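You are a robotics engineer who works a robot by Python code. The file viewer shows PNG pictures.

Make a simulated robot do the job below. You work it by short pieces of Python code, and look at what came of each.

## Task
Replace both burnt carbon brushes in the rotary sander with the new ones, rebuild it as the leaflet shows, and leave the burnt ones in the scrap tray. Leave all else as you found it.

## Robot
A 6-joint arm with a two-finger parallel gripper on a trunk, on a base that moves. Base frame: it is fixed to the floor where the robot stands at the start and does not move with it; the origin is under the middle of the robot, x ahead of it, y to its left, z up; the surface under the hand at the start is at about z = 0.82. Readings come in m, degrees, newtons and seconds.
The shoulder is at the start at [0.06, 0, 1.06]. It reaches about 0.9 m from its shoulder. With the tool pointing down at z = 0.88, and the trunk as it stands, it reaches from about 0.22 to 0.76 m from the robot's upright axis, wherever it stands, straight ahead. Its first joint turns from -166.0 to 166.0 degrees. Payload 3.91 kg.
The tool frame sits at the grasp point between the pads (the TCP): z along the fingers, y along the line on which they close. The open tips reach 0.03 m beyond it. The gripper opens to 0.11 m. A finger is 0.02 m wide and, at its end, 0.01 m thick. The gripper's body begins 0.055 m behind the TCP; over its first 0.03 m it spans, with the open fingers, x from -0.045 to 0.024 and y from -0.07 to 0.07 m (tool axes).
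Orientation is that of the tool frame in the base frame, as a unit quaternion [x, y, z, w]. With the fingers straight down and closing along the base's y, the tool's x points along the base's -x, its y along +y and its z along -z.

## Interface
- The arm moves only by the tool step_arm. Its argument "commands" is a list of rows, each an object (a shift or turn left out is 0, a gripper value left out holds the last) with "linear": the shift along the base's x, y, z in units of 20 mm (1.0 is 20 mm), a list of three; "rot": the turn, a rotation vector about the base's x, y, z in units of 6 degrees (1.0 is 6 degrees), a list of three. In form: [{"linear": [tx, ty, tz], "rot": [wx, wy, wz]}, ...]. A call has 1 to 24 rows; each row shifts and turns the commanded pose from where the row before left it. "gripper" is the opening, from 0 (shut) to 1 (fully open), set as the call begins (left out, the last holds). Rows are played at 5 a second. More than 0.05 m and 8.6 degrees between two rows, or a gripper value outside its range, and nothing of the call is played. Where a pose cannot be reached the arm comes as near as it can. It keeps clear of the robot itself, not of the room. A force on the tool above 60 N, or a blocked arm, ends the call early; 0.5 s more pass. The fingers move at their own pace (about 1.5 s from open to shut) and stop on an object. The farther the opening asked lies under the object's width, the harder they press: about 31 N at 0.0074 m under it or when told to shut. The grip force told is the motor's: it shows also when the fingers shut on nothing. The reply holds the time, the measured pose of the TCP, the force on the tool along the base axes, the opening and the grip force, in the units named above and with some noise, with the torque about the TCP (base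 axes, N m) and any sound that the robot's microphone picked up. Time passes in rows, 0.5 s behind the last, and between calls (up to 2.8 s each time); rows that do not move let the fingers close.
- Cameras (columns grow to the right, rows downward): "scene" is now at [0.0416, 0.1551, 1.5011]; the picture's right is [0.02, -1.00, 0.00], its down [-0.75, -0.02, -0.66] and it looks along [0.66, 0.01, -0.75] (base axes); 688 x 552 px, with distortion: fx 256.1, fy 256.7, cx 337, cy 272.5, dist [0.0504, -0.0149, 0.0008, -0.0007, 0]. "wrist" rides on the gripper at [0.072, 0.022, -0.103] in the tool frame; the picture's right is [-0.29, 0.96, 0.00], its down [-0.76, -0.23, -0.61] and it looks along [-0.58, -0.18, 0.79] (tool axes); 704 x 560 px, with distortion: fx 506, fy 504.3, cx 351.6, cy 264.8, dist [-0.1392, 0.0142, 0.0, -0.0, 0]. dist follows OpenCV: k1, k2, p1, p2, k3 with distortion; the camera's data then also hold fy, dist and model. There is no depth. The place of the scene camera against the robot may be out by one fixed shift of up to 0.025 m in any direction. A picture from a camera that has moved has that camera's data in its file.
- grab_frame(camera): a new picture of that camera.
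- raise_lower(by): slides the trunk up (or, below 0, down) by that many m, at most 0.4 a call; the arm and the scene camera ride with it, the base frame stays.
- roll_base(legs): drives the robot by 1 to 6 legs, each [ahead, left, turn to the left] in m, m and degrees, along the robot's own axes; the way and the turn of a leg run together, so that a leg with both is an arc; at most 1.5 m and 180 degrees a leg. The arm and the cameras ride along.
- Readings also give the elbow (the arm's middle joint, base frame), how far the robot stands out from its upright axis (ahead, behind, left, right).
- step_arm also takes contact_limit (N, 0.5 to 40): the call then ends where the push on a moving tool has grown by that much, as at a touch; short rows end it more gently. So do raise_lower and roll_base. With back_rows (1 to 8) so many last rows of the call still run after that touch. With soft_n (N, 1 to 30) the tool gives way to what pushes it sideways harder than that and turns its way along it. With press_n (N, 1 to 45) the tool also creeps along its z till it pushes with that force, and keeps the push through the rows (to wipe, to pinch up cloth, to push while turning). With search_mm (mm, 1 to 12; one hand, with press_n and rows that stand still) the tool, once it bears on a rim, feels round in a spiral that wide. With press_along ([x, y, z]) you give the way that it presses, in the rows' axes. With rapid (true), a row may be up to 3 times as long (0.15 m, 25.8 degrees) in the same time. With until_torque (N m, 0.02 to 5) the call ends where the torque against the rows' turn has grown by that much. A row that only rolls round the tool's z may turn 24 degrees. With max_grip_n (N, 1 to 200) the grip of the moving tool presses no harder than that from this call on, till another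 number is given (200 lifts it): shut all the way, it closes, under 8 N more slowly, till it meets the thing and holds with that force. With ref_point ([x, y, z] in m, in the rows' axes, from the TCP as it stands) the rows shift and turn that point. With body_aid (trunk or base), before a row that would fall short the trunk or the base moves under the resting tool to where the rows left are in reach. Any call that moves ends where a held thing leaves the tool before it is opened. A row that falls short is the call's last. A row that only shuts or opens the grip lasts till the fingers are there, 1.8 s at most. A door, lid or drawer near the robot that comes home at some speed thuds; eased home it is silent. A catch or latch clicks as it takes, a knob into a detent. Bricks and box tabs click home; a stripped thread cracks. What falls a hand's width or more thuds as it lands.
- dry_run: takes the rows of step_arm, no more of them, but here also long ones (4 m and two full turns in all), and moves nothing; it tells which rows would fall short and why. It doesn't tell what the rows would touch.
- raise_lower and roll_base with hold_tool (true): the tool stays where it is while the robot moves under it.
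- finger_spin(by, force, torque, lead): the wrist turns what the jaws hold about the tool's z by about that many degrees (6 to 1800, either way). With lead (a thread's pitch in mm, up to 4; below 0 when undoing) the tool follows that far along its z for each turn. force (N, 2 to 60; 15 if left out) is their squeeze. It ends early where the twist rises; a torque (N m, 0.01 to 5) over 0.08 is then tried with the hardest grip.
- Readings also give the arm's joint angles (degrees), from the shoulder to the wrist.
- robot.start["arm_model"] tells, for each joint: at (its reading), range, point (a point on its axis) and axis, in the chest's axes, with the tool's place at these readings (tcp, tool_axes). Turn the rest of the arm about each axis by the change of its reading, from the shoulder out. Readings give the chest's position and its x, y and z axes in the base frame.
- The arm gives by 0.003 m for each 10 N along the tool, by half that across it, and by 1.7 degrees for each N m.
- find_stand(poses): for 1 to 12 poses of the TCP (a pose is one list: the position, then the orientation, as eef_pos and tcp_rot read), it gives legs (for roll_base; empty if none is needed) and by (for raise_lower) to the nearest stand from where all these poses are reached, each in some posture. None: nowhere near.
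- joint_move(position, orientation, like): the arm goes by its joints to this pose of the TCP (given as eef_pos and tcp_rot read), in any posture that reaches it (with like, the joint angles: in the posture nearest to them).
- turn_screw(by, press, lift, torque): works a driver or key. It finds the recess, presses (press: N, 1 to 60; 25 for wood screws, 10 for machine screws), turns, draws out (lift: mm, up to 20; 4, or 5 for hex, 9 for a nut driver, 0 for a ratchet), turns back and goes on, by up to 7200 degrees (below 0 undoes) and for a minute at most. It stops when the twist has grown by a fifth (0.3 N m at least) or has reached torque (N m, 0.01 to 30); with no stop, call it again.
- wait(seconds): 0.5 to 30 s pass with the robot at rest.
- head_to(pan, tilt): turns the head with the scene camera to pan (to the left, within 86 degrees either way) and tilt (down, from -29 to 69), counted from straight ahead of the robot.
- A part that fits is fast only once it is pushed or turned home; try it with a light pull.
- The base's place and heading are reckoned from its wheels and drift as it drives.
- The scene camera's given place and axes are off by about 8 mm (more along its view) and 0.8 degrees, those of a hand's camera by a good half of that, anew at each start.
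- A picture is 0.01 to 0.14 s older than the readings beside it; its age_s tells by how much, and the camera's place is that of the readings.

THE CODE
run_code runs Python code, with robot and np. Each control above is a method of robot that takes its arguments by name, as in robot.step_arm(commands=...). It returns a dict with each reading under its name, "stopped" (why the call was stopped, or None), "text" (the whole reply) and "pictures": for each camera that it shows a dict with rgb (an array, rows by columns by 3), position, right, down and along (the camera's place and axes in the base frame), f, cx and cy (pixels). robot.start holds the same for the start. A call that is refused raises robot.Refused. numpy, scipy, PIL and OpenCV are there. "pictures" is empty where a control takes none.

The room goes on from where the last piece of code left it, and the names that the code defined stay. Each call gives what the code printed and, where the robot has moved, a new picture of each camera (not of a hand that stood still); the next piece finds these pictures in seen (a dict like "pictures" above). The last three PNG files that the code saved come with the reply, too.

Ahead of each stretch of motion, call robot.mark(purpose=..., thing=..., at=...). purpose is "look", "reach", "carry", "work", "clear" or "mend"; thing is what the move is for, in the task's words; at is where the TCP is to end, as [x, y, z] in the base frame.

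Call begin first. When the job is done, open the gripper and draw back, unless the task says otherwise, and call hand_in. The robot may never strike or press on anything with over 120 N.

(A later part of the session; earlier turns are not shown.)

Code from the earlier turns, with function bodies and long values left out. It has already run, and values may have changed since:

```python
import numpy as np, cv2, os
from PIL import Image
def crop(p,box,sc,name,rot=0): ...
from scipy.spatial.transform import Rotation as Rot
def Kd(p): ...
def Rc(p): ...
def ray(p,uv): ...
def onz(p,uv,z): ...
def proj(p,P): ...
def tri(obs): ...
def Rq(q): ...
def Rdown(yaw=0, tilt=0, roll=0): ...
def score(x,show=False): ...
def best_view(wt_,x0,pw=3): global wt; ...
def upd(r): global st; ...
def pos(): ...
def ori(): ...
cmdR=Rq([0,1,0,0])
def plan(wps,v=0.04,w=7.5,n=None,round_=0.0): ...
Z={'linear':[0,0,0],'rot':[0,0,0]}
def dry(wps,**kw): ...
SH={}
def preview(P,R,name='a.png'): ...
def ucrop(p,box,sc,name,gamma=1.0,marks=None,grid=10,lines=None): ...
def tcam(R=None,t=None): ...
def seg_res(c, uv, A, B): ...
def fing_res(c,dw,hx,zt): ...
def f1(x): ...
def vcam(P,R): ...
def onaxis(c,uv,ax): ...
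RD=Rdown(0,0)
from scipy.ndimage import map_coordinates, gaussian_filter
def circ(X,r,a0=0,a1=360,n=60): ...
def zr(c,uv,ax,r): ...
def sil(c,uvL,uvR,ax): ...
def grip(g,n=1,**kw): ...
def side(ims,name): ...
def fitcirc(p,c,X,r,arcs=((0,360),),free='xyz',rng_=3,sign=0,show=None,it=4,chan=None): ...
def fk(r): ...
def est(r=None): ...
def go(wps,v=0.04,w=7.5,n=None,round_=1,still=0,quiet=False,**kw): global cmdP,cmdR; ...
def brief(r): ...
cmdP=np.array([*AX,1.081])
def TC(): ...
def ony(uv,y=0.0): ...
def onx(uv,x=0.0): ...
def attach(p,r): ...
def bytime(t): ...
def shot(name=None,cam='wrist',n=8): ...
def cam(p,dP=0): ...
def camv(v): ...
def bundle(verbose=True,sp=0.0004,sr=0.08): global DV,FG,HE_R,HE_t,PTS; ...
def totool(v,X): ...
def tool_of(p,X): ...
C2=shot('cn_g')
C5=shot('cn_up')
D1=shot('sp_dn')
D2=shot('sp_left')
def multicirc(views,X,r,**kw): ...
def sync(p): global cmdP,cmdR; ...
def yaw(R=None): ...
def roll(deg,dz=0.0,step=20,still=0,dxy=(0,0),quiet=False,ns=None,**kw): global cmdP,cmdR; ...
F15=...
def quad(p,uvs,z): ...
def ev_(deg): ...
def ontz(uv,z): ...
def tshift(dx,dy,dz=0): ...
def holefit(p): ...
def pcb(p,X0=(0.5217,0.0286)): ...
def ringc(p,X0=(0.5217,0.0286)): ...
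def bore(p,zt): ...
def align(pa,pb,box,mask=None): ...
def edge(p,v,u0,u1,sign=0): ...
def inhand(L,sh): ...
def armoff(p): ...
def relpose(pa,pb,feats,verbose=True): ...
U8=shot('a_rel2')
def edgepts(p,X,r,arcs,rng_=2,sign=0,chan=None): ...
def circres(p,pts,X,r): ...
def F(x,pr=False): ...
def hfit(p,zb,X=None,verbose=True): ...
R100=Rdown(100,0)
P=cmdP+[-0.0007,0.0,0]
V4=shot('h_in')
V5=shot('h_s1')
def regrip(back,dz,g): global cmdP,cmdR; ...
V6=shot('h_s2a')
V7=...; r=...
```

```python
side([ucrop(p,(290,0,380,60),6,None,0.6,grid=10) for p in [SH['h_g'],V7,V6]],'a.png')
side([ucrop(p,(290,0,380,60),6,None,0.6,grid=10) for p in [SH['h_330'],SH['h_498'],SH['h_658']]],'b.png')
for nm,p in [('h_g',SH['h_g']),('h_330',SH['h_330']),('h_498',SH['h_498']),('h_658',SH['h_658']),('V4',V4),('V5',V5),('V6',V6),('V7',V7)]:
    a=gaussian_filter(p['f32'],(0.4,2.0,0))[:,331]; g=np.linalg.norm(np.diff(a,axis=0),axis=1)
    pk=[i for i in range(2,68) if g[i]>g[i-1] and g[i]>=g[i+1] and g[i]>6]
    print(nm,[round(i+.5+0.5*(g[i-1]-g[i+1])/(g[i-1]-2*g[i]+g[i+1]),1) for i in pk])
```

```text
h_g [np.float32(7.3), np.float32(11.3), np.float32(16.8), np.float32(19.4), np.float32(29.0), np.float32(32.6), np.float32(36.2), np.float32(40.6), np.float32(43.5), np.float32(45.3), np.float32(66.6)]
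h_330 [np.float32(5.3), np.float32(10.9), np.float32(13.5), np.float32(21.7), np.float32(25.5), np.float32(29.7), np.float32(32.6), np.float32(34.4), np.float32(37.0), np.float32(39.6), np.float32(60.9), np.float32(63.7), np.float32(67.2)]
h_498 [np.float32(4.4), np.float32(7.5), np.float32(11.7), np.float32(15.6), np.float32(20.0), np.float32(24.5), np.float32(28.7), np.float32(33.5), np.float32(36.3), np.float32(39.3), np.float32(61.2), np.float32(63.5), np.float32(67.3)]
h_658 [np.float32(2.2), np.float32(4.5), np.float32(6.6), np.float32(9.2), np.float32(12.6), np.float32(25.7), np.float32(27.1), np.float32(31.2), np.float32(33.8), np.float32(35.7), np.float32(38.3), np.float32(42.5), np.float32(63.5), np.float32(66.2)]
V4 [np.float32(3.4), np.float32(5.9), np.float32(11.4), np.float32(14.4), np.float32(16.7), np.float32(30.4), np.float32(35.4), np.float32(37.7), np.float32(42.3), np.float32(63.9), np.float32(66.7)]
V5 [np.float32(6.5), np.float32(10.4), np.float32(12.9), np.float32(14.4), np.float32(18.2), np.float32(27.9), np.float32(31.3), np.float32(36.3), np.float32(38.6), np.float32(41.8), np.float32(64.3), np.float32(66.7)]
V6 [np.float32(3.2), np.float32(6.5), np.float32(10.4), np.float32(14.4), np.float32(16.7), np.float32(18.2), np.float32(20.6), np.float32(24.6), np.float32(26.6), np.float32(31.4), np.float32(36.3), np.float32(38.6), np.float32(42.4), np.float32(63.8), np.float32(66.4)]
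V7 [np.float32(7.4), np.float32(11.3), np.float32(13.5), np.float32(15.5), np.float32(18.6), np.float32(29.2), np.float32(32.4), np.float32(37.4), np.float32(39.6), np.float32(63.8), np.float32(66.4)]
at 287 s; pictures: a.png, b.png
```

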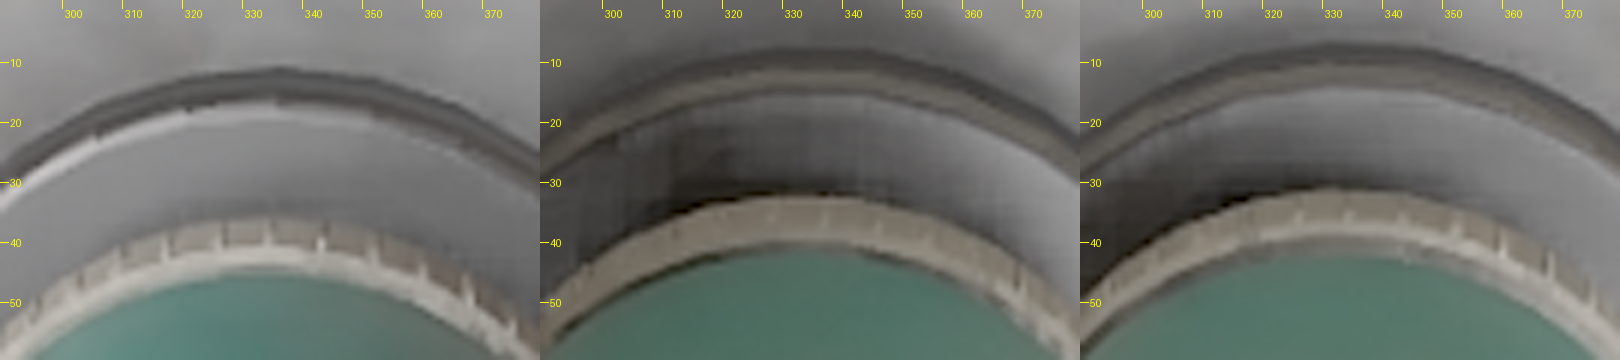

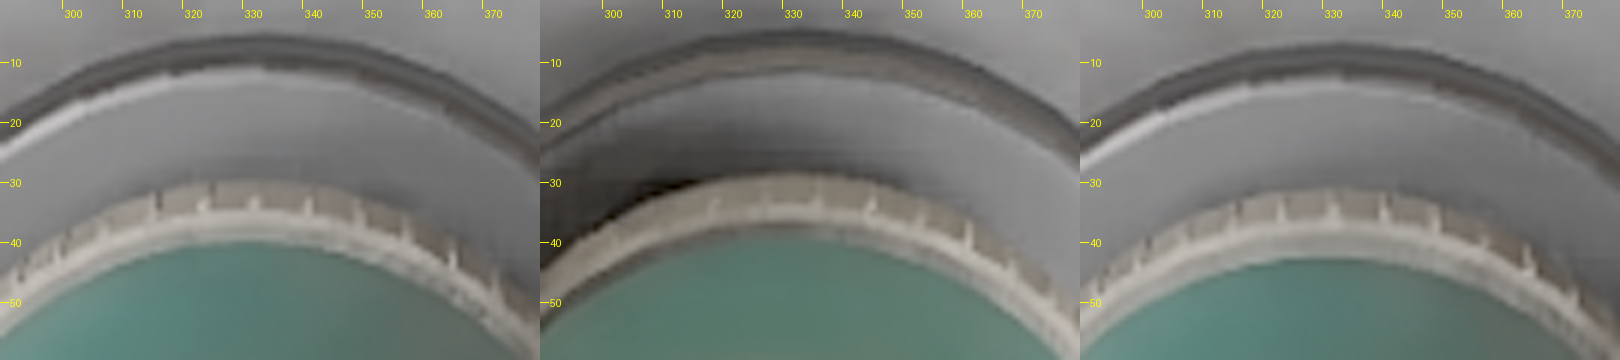

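```python
cmdP[2]=est()[2]-0.0018
r=regrip(240,0.0035,0.54)
V8=shot('h_s3a'); print(V8['estP'],yaw())
if not r['stopped'] and abs(r['width']-0.0457)<0.002:
    rows=[dict(linear=[0,0,-0.002/0.02],rot=[0,0,-8/6])]+[dict(linear=[0,0,0],rot=[0,0,-a/6]) for a in [16,16,16,14,10]+[6]*18]
    r=upd(robot.step_arm(commands=rows,press_n=14,until_torque=0.3)); brief(r)
    cmdP,cmdR=est(),ori(); print(cmdP,yaw())
    V9=shot('h_s3')
    side([Image.fromarray(p['rgb']) for p in [V9,SH['h_g']]],'a.png')
```

```text
t=290.6 F=[0.1, 0.0, 0.4] T=[-0.01, 0.0, -0.02] w=0.06 g=0.1 chest=1.0598  
t=291.7 F=[0.4, -1.6, 0.2] T=[0.01, -0.33, -0.01] w=0.046 g=30.5 chest=1.0598 {'mean force': [0.62, -0.96, -0.16]} 
[0.5227 0.0281 0.9659] 77.08689982278642
t=295.5 F=[-2.2, -0.8, -0.5] T=[0.02, -0.18, -0.17] w=0.0456 g=30.3 chest=1.0596  STOP: stopped in row 17: the torque grew by the amount asked; the commanded pose is now the measured one
[0.5226 0.028  0.965 ] -55.69351564606433
at 295 s; pictures: scene, wrist, a.png
```

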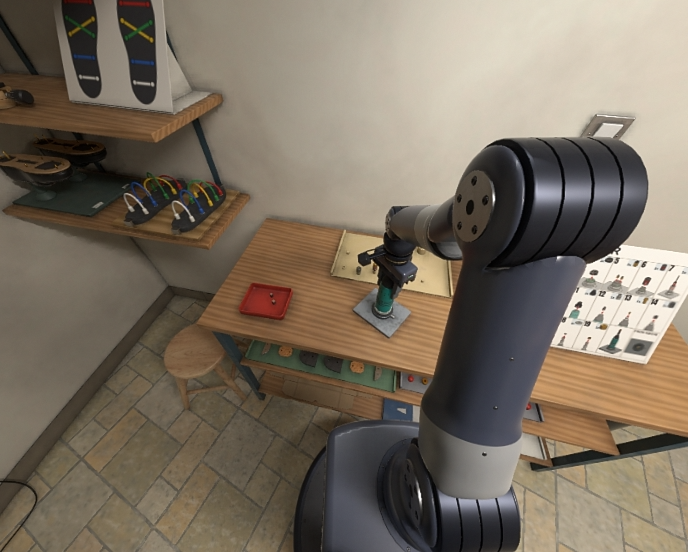

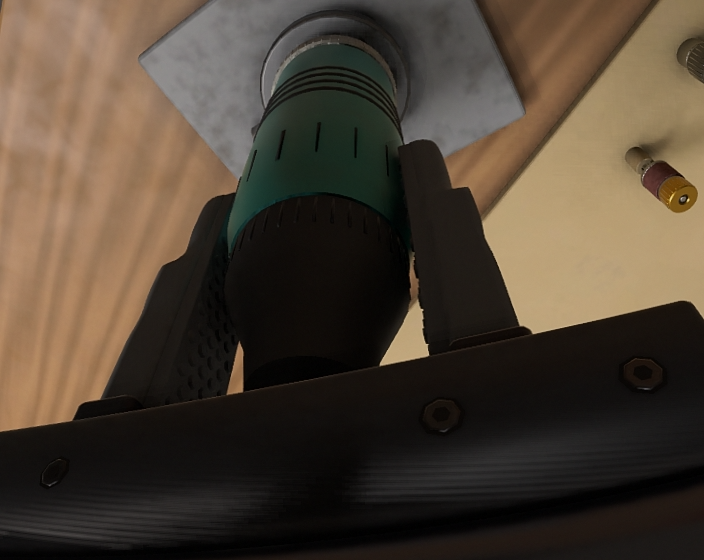

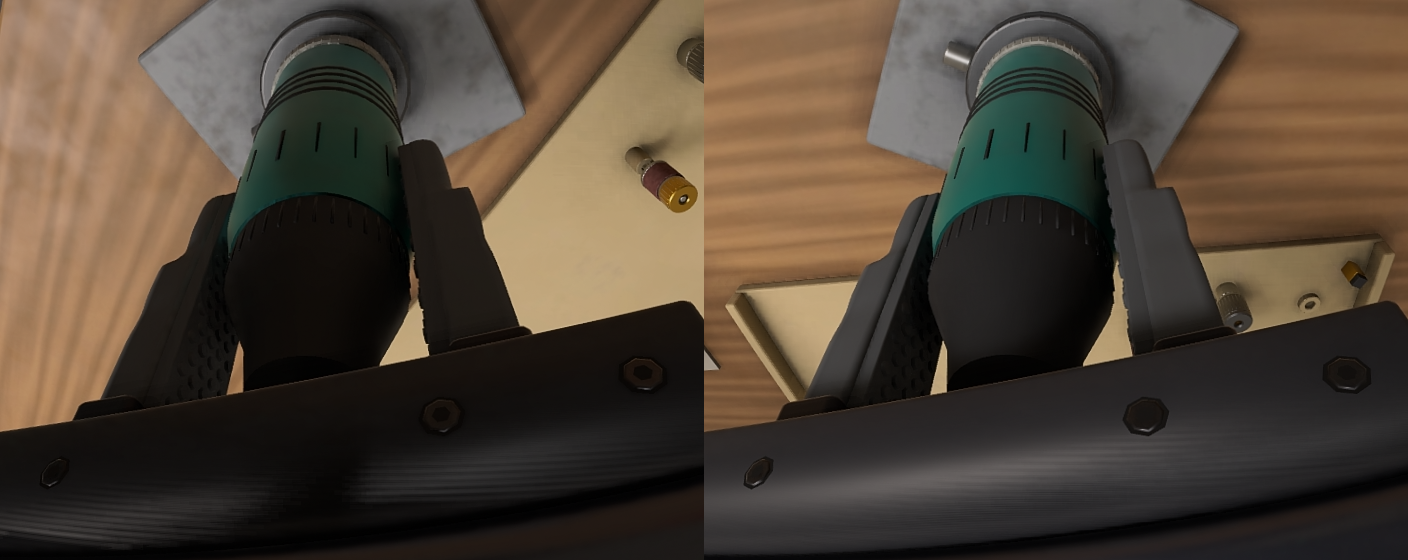

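```python
print('V9 corners',onz(cam(V9),(524.5,112.5),0.8331).round(4),onz(cam(V9),(138.5,58.5),0.8331).round(4))
print('V7 corners',onz(cam(V7),(533,87),0.8331).round(4),onz(cam(V7),(142,85),0.8331).round(4))
print('V4 corners',onz(cam(V4),(532,28),0.8331).round(4),onz(cam(V4),(161.5,131.5),0.8331).round(4))
print('U8 corners',onz(cam(U8),(414.5,112),0.8331).round(4),onz(cam(U8),(161,76),0.8331).round(4))
y0=yaw()
rows=[dict(linear=[0,0,-0.003/0.02],rot=[0,0,0]),dict(linear=[0,0,-0.002/0.02],rot=[0,0,0])]+[dict(linear=[0,0,0],rot=[0,0,-0.7/6])]*3+[Z]*2
r=upd(robot.step_arm(commands=rows)); brief(r); print(yaw()-y0,est())
cmdP=cmdP+[0,0,-0.005]; cmdR=Rot.from_euler('z',-2.1,degrees=True).as_matrix()@cmdR
V10=shot('h_s4')
for nm,box in dict(vents=(270,115,370,165),plate=(505,95,535,125),plate2=(128,45,158,75),mand=(650,170,700,215)).items(): print(nm,align(V9,V10,box))
```

```text
V9 corners [0.6109 0.0428 0.8331] [0.4337 0.0144 0.8331]
V7 corners [ 0.5231 -0.0632  0.8331] [0.5229 0.1176 0.8331]
V4 corners [0.4334 0.0127 0.8331] [0.6113 0.041  0.8331]
U8 corners [0.6096 0.0424 0.8331] [ 0.5212 -0.0637  0.8331]
t=296.9 F=[-2.3, -1.8, 9.5] T=[0.05, -0.1, 0.28] w=0.0456 g=29.6 chest=1.0606 {'mean force': [-2.57, -2.21, 11.02]} 
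-1.2804794241694069 [0.5225 0.0281 0.9657]
vents (array([-0.12, -0.04]), np.float64(1.0))
plate (array([ 1.02, -3.65]), np.float64(0.97))
plate2 (array([0.36, 3.75]), np.float64(0.99))
mand (array([ 3.94, -6.21]), np.float64(0.98))
at 297 s; pictures: scene, wrist
```

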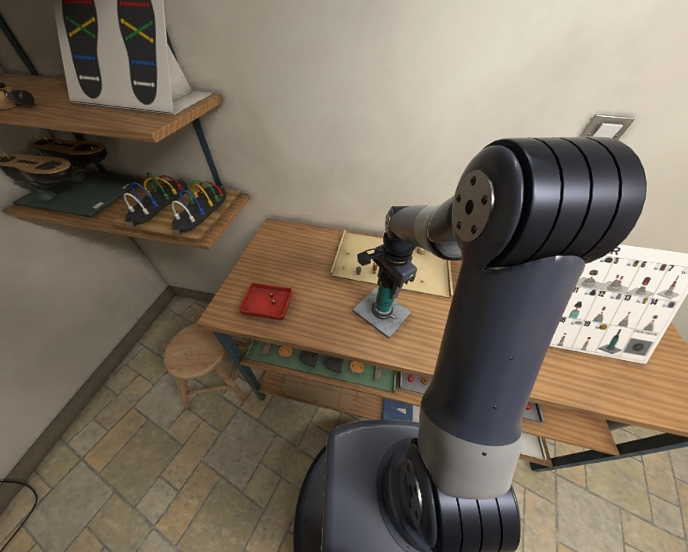

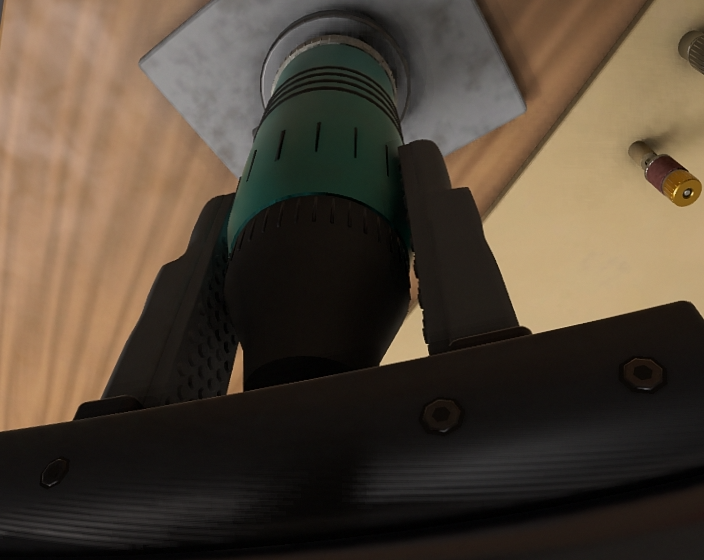

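```python
y0=yaw()
rows=[dict(linear=[0,0,-0.0015/0.02],rot=[0,0,-1/6])]+[dict(linear=[0,0,0],rot=[0,0,-1/6])]*2+[Z]*2
r=upd(robot.step_arm(commands=rows)); brief(r); print(yaw()-y0,est())
cmdP=cmdP+[0,0,-0.0015]; cmdR=Rot.from_euler('z',-3,degrees=True).as_matrix()@cmdR
V11=shot('h_s5')
def align2(pa,pb,box):
    return align(pa,pb,box)
for nm,box in dict(vents=(270,115,370,165),plate=(505,92,535,122),plate2=(128,48,158,78),mand=(654,164,700,209)).items(): print(nm,align(V10,V11,box))
```

```text
t=298.0 F=[-3.2, -2.2, 14.4] T=[-0.03, 0.02, 0.31] w=0.0455 g=29.6 chest=1.0606 {'mean force': [-3.32, -2.62, 15.16]} 
-2.5158698305547844 [0.5226 0.0281 0.9656]
vents (array([-2.38,  0.45]), np.float64(0.98))
plate (array([ 2.31, -8.41]), np.float64(0.98))
plate2 (array([0.2 , 7.35]), np.float64(0.98))
mand (array([  8.33, -14.63]), np.float64(0.89))
at 298 s; pictures: scene, wrist
```

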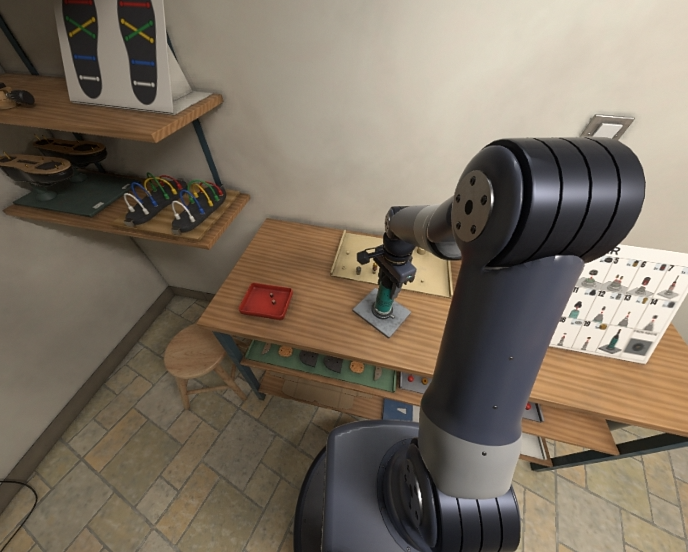

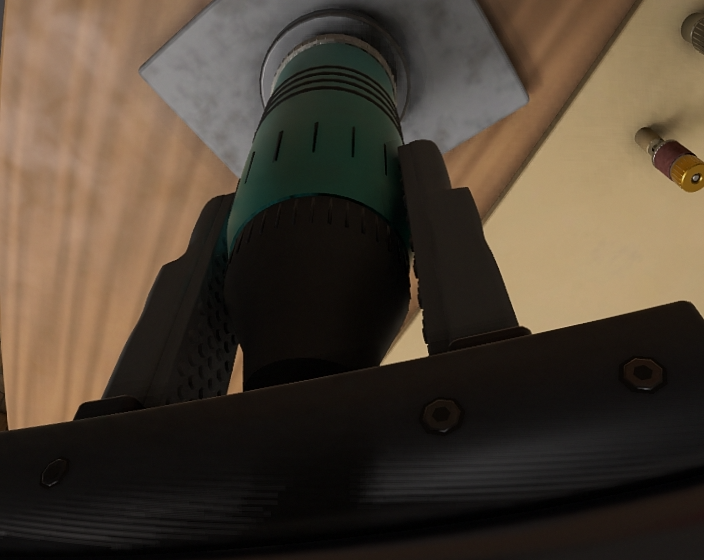

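```python
def unwrap(p,zb,z0,z1,r,X=None,span=70):
    c=cam(p); yw=yaw(p['estR'])
    if X is None:
        f=fitcirc(p,c,np.r_[p['estP'][:2],zb+0.1088],0.0203,[(95+yw,235+yw)],'xy',chan=[-1,1,0],rng_=12); X=f[0][:2]
    a0=yw+163; ang=np.arange(a0-span,a0+span,0.2); zz=np.arange(zb+z1,zb+z0,-0.0001)
    A,Zz=np.meshgrid(np.radians(ang),zz); rr=r(Zz-zb) if callable(r) else r
    Pn=np.stack([X[0]+rr*np.cos(A),X[1]+rr*np.sin(A),Zz],-1); uv=proj(c,Pn.reshape(-1,3)).reshape(*A.shape,2)
    im=np.stack([map_coordinates(p['f32'][...,k],[uv[...,1],uv[...,0]],order=1) for k in range(3)],-1)
    return ang,im
from scipy.signal import find_peaks
ims=[]
for nm,p,zb in [('h_g',SH['h_g'],0.8605),('h_330',SH['h_330'],0.8623),('h_498',SH['h_498'],0.8633),('h_658',SH['h_658'],0.8643),('F15',F15,0.8667),('V4',V4,0.8635),('V5',V5,0.8618),('V6',V6,0.8618),('V7',V7,0.860),('V8',V8,0.8603),('V9',V9,0.86),('V10',V10,0.8605),('V11',V11,0.8605)]:
    ang,im=unwrap(p,zb,0.080,0.092,0.0232)
    g=im[...,1].mean(0); g=1-g/gaussian_filter(g,15); pk,_=find_peaks(gaussian_filter(g,2),height=0.06,distance=40)
    print(nm,round(yaw(p['estR']),1),(ang[pk]%360).round(1),'mod20',(ang[pk]%20).round(1),[round(float(g[i-10:i+10].sum()),1) for i in pk])
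    ims.append(im)
Image.fromarray(np.clip(255*(np.concatenate([i[:110] for i in ims],0)/255)**0.6,0,255).astype(np.uint8)).save('a.png')
```

```text
h_g -0.2 [107.  115.6 139.  162.  185.2 211.2] mod20 [ 7.  15.6 19.   2.   5.2 11.2] [5.8, 5.1, 4.2, 4.7, 6.8, 4.5]
h_330 0.3 [108.5 132.1 154.9 178.7 202.1] mod20 [ 8.5 12.1 14.9 18.7  2.1] [8.1, 5.3, 7.3, 3.8, 3.9]
h_498 168.2 [276.2 300.  323.8 346.8  10.4] mod20 [16.2 20.   3.8  6.8 10.4] [5.0, 4.2, 7.5, 4.1, 4.2]
h_658 -0.0 [108.  122.  145.6 168.6 191.6 217.2] mod20 [ 8.   2.   5.6  8.6 11.6 17.2] [4.3, 8.8, 4.3, 3.7, 4.2, 5.2]
F15 99.9 [207.3 222.3 245.5 268.5 291.5 317.1] mod20 [ 7.3  2.3  5.5  8.5 11.5 17.1] [5.5, 7.2, 4.3, 3.7, 4.0, 5.5]
V4 100.0 [202.6 221.8 245.4 268.6 292.2 319.2] mod20 [ 2.6  1.8  5.4  8.6 12.2 19.2] [6.0, 7.3, 4.2, 3.7, 4.1, 4.5]
V5 -162.9 [302.1 319.9 343.1   5.9  29.3  55.7] mod20 [ 2.1 19.9  3.1  5.9  9.3 15.7] [6.4, 7.4, 4.5, 4.0, 4.6, 6.2]
V6 165.2 [274.8 298.  321.8 345.2  10.2] mod20 [14.8 18.   1.8  5.2 10.2] [5.1, 4.3, 7.5, 4.3, 4.5]
V7 -162.7 [305.3 329.3 352.9  16.1  40.1] mod20 [ 5.3  9.3 12.9 16.1  0.1] [5.3, 4.2, 7.9, 4.4, 4.6]
V8 77.0 [183.  193.  216.6 239.8 263.2 289.4] mod20 [ 3.  13.  16.6 19.8  3.2  9.4] [4.1, 3.1, 3.6, 4.2, 7.2, 5.0]
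V9 -55.6 [ 49.   63.   86.6 109.6 132.8 159.2] mod20 [ 9.   3.   6.6  9.6 12.8 19.2] [2.8, 4.9, 4.2, 5.1, 7.3, 4.4]
V10 -56.9 [ 47.1  61.5  85.1 108.1 131.3 157.7] mod20 [ 7.1  1.5  5.1  8.1 11.3 17.7] [2.9, 5.0, 4.1, 5.1, 7.2, 4.5]
V11 -59.5 [ 47.7  62.5  85.3 108.1 131.5 160.5] mod20 [ 7.7  2.5  5.3  8.1 11.5  0.5] [4.8, 4.7, 4.4, 5.1, 7.3, 3.2]
at 298 s; pictures: a.png
```

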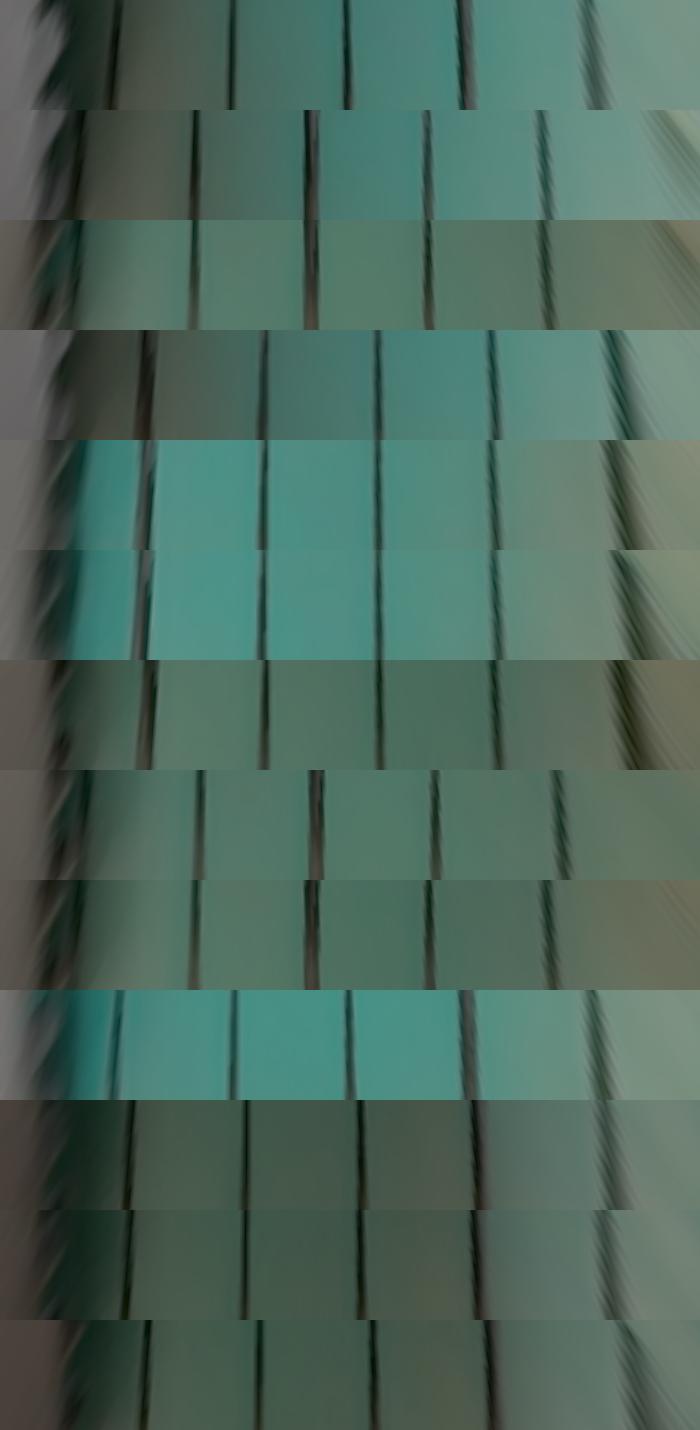

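```python
y0=yaw()
rows=[dict(linear=[-0.0004/0.02,-0.0003/0.02,0.0035/0.02],rot=[0,0,0])]+[dict(linear=[0,0,0],rot=[0,0,-1/6])]*2+[Z]*2
r=upd(robot.step_arm(commands=rows)); brief(r); print(yaw()-y0,est())
cmdP=cmdP+[-0.0004,-0.0003,0.0035]; cmdR=Rot.from_euler('z',-2,degrees=True).as_matrix()@cmdR
V12=shot('h_s6')
def vents(p,zb):
    ang,im=unwrap(p,zb,0.080,0.092,0.0232)
    g=im[...,1].mean(0); g=1-g/gaussian_filter(g,15); pk,_=find_peaks(gaussian_filter(g,2),height=0.06,distance=40)
    print(round(yaw(p['estR']),1),(ang[pk]%360).round(1))
vents(V11,0.8605);vents(V12,0.8605)
for nm,box in dict(vents=(270,115,370,165),plate=(508,85,538,115),plate2=(128,55,158,85)).items(): print(nm,align(V11,V12,box))
```

```text
t=299.1 F=[1.3, -2.8, 6.1] T=[-0.17, 0.45, 0.37] w=0.0454 g=30.9 chest=1.0606 {'mean force': [-0.26, -2.57, 5.5]} 
-1.6908454917223423 [0.5225 0.0282 0.9653]
-59.5 [ 47.7  62.5  85.3 108.1 131.5 160.5]
-61.2 [ 46.2  60.8  83.6 106.4 129.8 158.4]
vents (array([-0.05,  0.04]), np.float64(1.0))
plate (array([ 1.49, -4.72]), np.float64(0.96))
plate2 (array([0.93, 5.33]), np.float64(0.98))
at 299 s; pictures: scene, wrist
```

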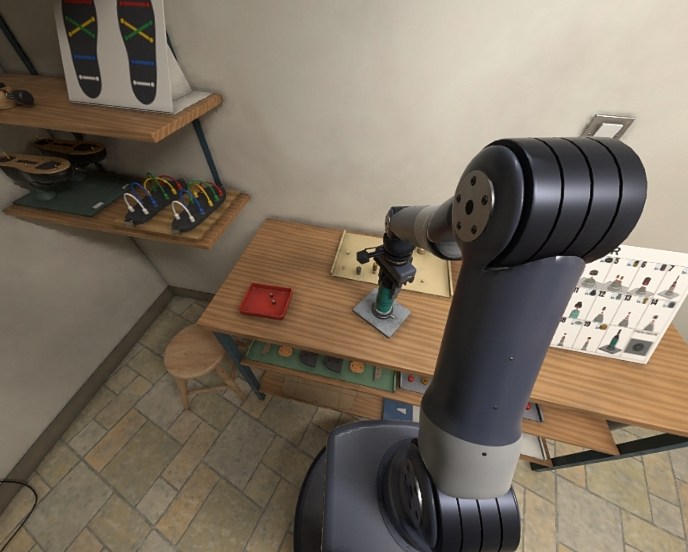

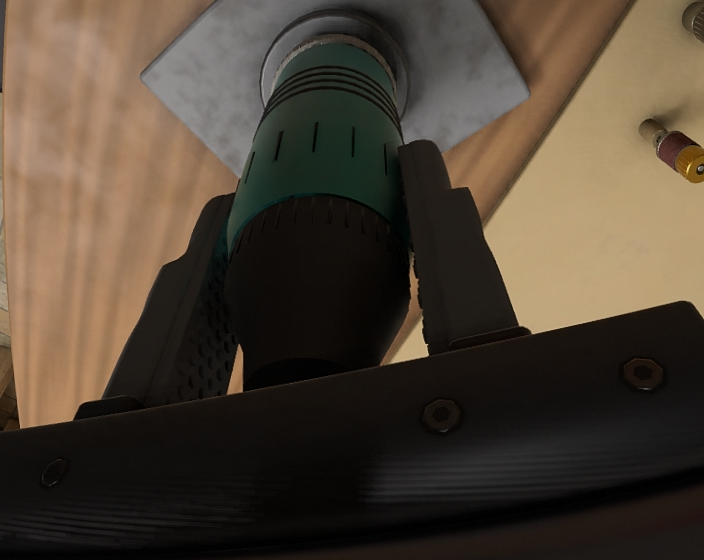

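```python
y0=yaw()
rows=[dict(linear=[0,0,0],rot=[0,0,-1.25/6])]*4+[Z]*2
r=upd(robot.step_arm(commands=rows)); brief(r); print(yaw()-y0,est())
cmdR=Rot.from_euler('z',-5,degrees=True).as_matrix()@cmdR
V13=shot('h_s7')
vents(V12,0.8605);vents(V13,0.8605)
print(align(V12,V13,(270,115,370,165)))
side([ucrop(V13,(125,55,175,110),8,None,0.7),ucrop(V13,(505,55,555,110),8,None,0.7),ucrop(V12,(125,55,175,110),8,None,0.7),ucrop(V12,(505,55,555,110),8,None,0.7)],'a.png')
print(np.degrees(Rot.from_matrix(V13['estR']@Rdown(yaw(),0).T).as_rotvec()).round(2))
```

```text
t=300.4 F=[0.2, -3.2, 4.6] T=[0.07, -0.13, 0.55] w=0.0454 g=29.2 chest=1.0606 {'mean force': [-0.49, -2.74, 5.71]} 
-4.992444017184383 [0.5227 0.0274 0.9652]
-61.2 [ 46.2  60.8  83.6 106.4 129.8 158.4]
-66.2 [ 40.8  58.   80.8 103.6 127.2 158.2]
(array([-4.62, -1.53]), np.float64(0.94))
[-0.33 -0.02 -0.04]
at 300 s; pictures: scene, wrist, a.png
```

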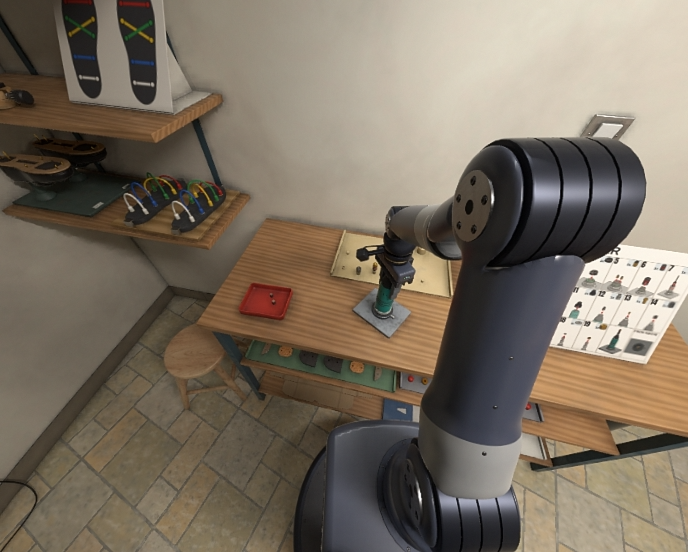

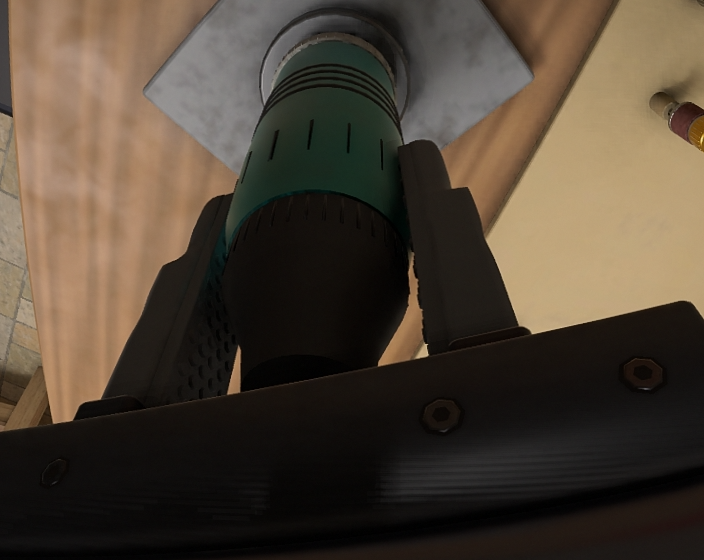

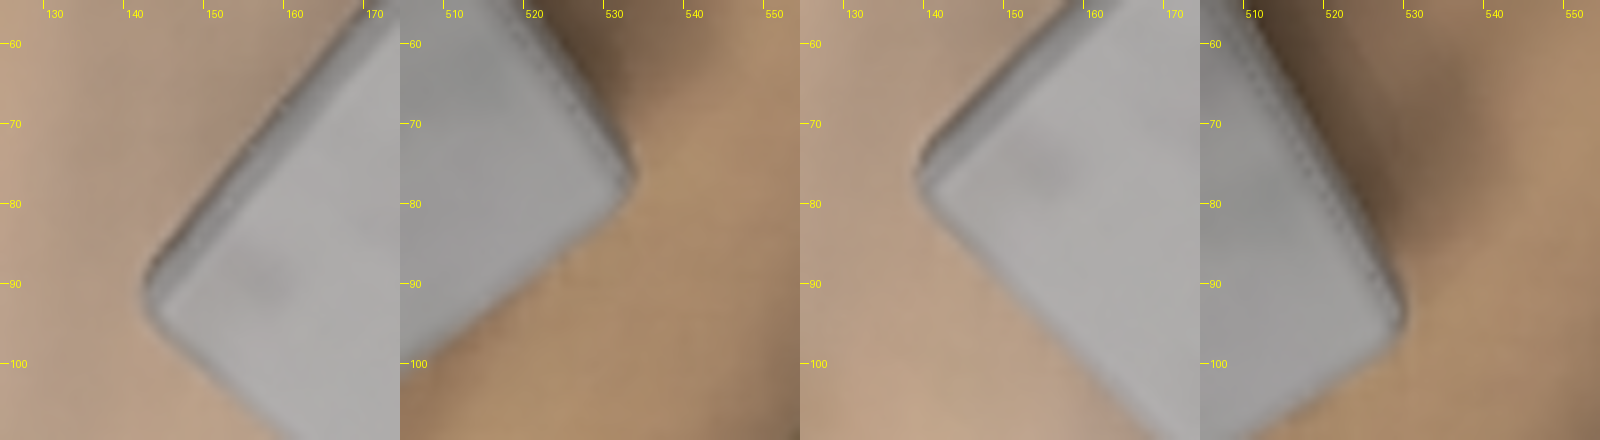

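```python
r=go([(cmdP+[0,0,0.005],Rot.from_euler('z',0.9,degrees=True).as_matrix()@cmdR)],n=2,still=2)
V14=shot('h_pull'); print(V14['estP'],V13['estP'])
for nm,box in dict(vents=(270,115,370,165),ring=(300,20,365,45),plate=(515,62,545,92),plate2=(132,77,162,107)).items(): print(nm,align(V13,V14,box))
for k in ['C2','C3','C4','C5','D1','D2','E0','E1','E2','E3','B3','B4','A3','A4','A5','A6']:
    if k in globals():
        p=globals()[k]; print(k,p['estP'].round(4),np.degrees(Rot.from_matrix(p['estR']@RD.T).as_rotvec()).round(1),p['width'])
side([Image.fromarray(p['rgb']) for p in [D1,D2]],'a.png')
side([Image.fromarray(p['rgb']) for p in [C2,C5]],'b.png')
```

```text
t=301.3 F=[0.9, -2.2, -2.4] T=[0.15, -0.38, 0.13] w=0.0454 g=28.9 chest=1.0582 {'mean force': [1.1, -1.73, -0.93]} 
   cmd [0.5222 0.0277 0.967 ] est-cmd mm [ 0.3 -0.  -3.7] deg [-0.16 -0.06  0.56]
[0.5224 0.0275 0.9637] [0.5227 0.0273 0.9651]
vents (array([0.1 , 0.07]), np.float64(1.0))
ring (array([-0.15, -0.02]), np.float64(0.99))
plate (array([ 0.04, -0.3 ]), np.float64(1.0))
plate2 (array([0.  , 0.14]), np.float64(1.0))
C2 [0.5197 0.0289 1.0473] [-0.1  0.1 -0.1] 0.0159
C3 [0.5198 0.0292 1.0523] [-0.3  0.3 -0.1] 0.0159
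C4 [0.5198 0.0292 1.0585] [-0.2 -0.  -0.1] 0.0159
C5 [0.5194 0.0295 1.0802] [-0.2 -0.  -0.2] 0.0159
D1 [0.6743 0.0969 0.8699] [-0.2  0.1 -0.1] 0.0159
D2 [0.6739 0.0972 0.9024] [-0.2  0.1 -0.1] 0.0292
E0 [0.5186 0.028  1.03  ] [-0.2  0.  -0.1] 0.0701
E1 [0.5203 0.0274 0.9659] [-0.2  0.1 -0.1] 0.0701
E2 [0.5211 0.0279 0.9656] [-0.2  0.1 -0.2] 0.0459
E3 [0.5216 0.0273 0.9655] [-0.1  0.2 -0.1] 0.0459
B3 [0.6787 0.0402 0.8812] [-0.1 -0.  -0.1] 0.0144
B4 [0.6793 0.0397 0.9255] [-0.2  0.  -0.1] 0.0285
A3 [0.5205 0.0277 1.0717] [-0.2 -0.  -0.2] 0.0273
A4 [0.5201 0.027  1.0766] [-0.2 -0.1 -0.2] 0.0144
A5 [0.5196 0.027  1.0807] [-0.3 -0.1 -0.1] 0.0144
A6 [0.5203 0.027  1.1065] [-0.3 -0.1 -0.2] 0.0144
at 301 s; pictures: scene, wrist, a.png, b.png
```

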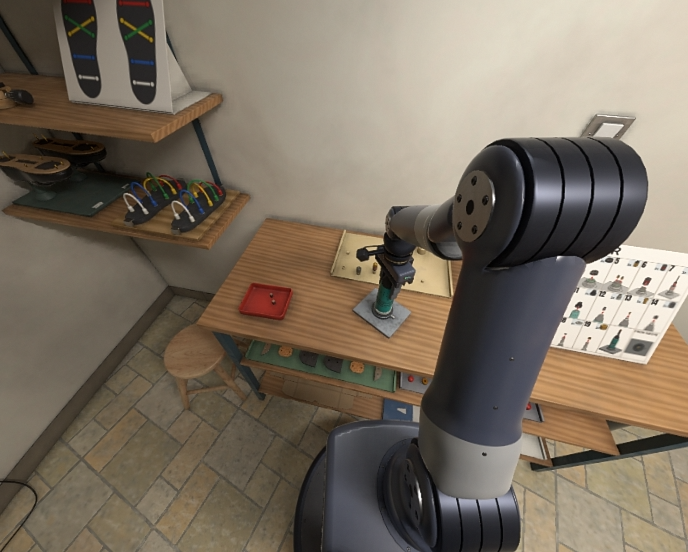

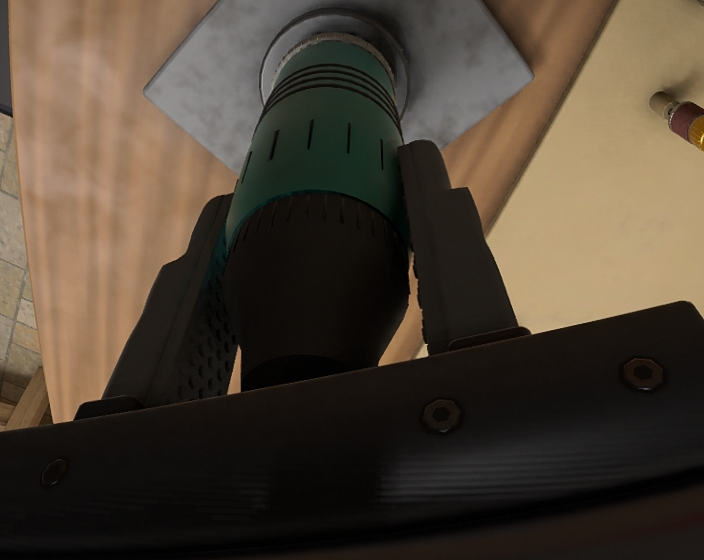

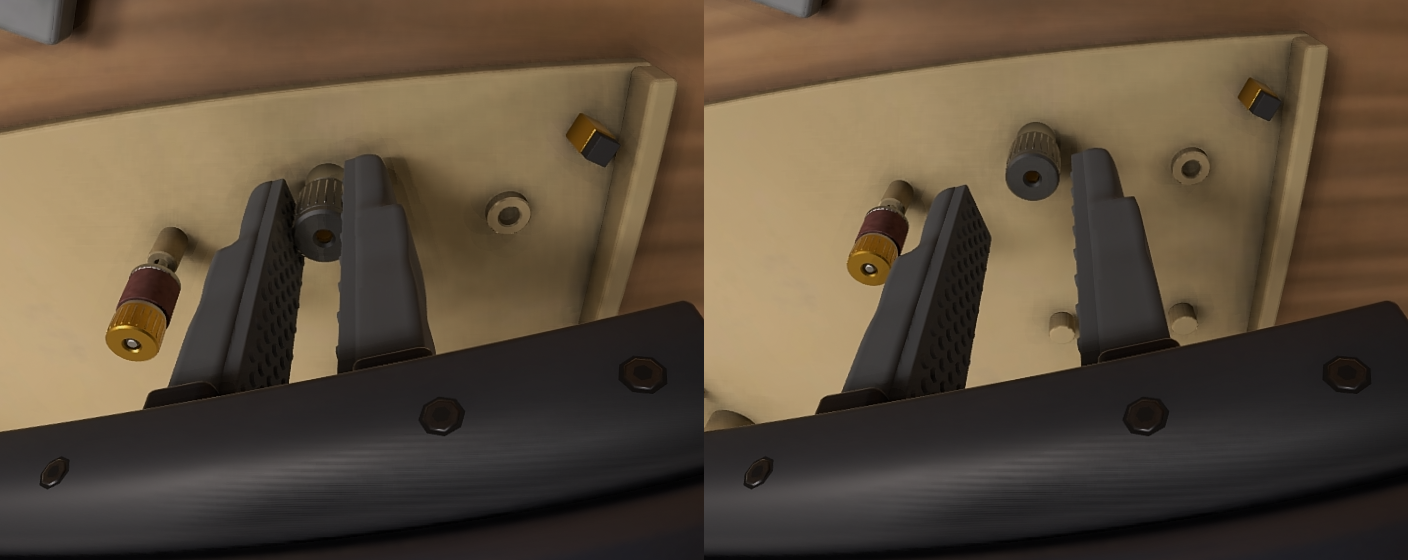

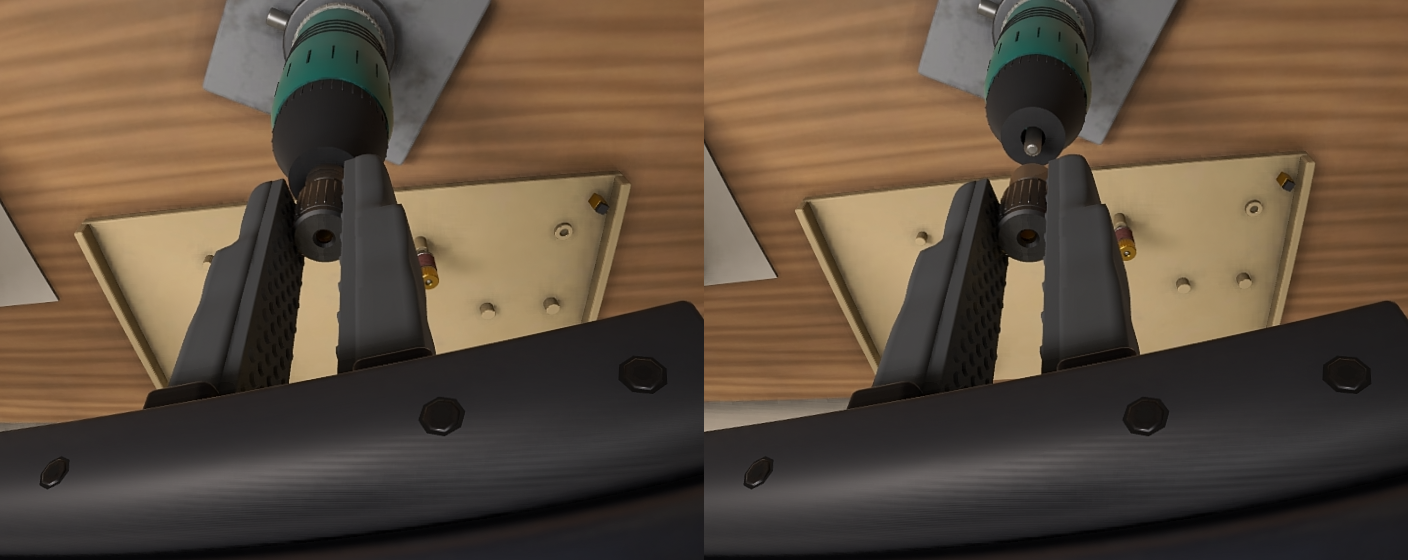

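```python
r=go([(cmdP+[0,0,0.0025],None)],n=1,still=2)
V15=shot('h_pull2'); a=align(V13,V15,(515,62,545,92)); print(a,V15['estP'])
if r['ft_force'][2]<-4 and abs(a[0][1])<1.2:
    robot.mark(purpose='clear',thing='housing with nose cone',at=[0.523,0.029,1.05])
    r=grip(0.54)
    r=go([((0.5225,0.0285,1.0),Rdown(-60,0)),((0.5235,0.029,1.05),Rdown(-45,0))],v=0.035,quiet=True)
    V16=shot('h_done'); print(V16['estP'],cmdP)
    ucrop(V16,(230,0,450,220),4,'a.png',0.6,grid=20)
```

```text
t=302.0 F=[-0.8, -1.5, -7.8] T=[-0.13, -0.14, -0.09] w=0.0454 g=29.1 chest=1.0582 {'mean force': [-1.69, -1.91, -6.54]} 
   cmd [0.5222 0.0277 0.9695] est-cmd mm [ 0.2  0.1 -6.2] deg [-0.16 -0.06  0.56]
(array([-0.06, -0.26]), np.float64(1.0)) [0.5224 0.0276 0.9637]
t=303.5 F=[0.4, -0.2, -0.6] T=[0.02, -0.02, -0.01] w=0.0596 g=0.0 chest=1.0584 {'mean force': [-0.11, -0.45, -0.62]} 
[0.5244 0.0294 1.0477] [0.5235 0.029  1.05  ]
at 305 s; pictures: scene, wrist, a.png
```

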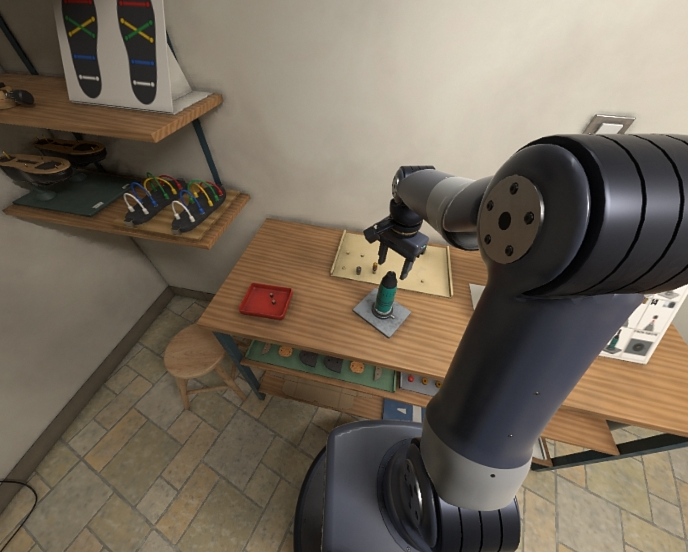

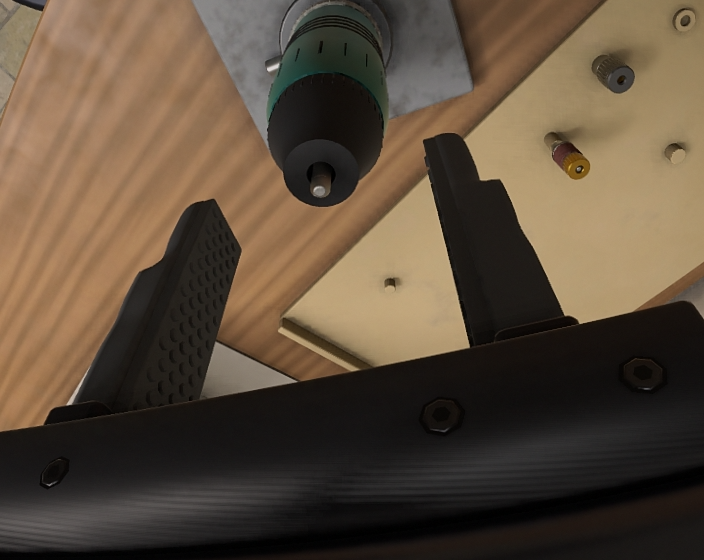

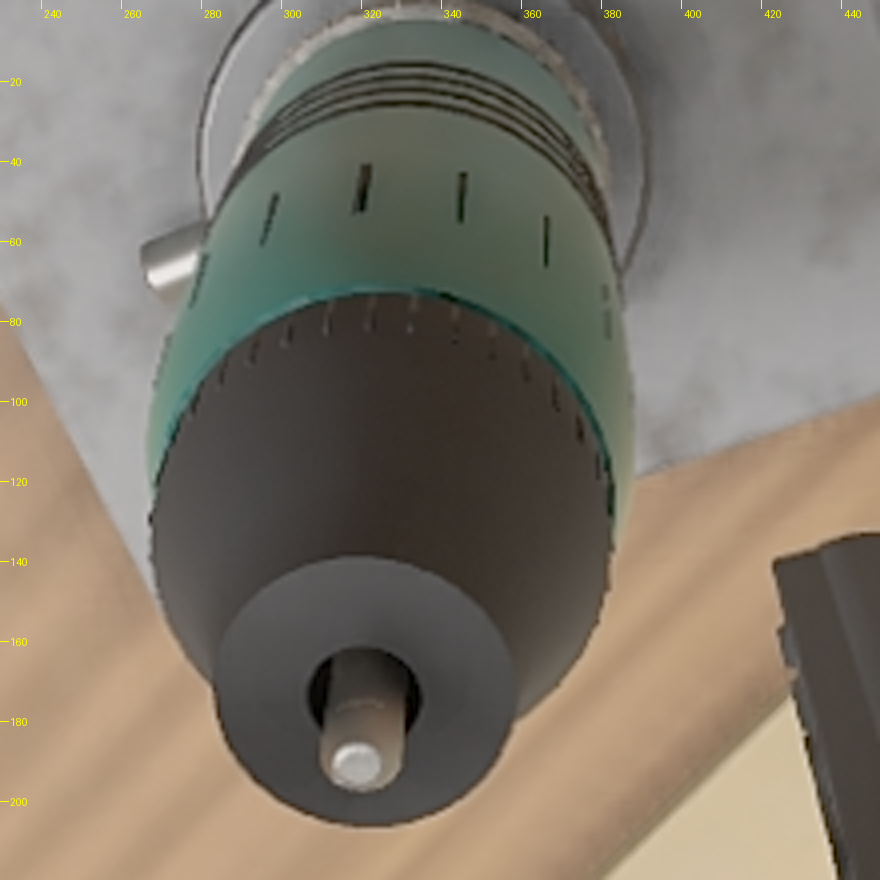

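```python
sync(V16)
robot.mark(purpose='reach',thing='spindle with collet and collet nut',at=[0.674,0.097,0.870])
r=go([((0.575,0.05,1.055),Rdown(-30,0)),((0.655,0.09,0.985),Rdown(-6,0)),((0.6742,0.0972,0.925),RD),((0.6742,0.0972,0.902),RD)],v=0.04,still=2,gripper=0.26)
W0=shot('sp_pre2'); print(W0['estP'],np.degrees(Rot.from_matrix(W0['estR']@RD.T).as_rotvec()).round(2))
for nm,box in dict(nut=(300,150,360,205),body=(305,118,355,155),mand=(140,235,195,290),ring=(465,145,510,188)).items(): print(nm,align(D2,W0,box))
side([ucrop(p,(270,100,390,220),6,None,0.6,grid=10) for p in [D2,W0]],'a.png')
```

```text
t=308.1 F=[0.3, 0.0, -0.6] T=[0.01, 0.05, 0.01] w=0.0284 g=0.1 chest=1.0583 {'mean force': [0.04, -0.28, -0.3]} 
   cmd [0.6742 0.0972 0.902 ] est-cmd mm [0.9 0.4 0.3] deg [0.   0.46 0.11]
[0.675  0.0973 0.9025] [-0.    0.45  0.19]
nut (array([ 0.6 , -3.04]), np.float64(0.98))
body (array([ 0.58, -1.85]), np.float64(0.95))
mand (array([ 3.24, -5.57]), np.float64(0.95))
ring (array([-1.2 , -1.15]), np.float64(0.96))
at 308 s; pictures: scene, wrist, a.png
```

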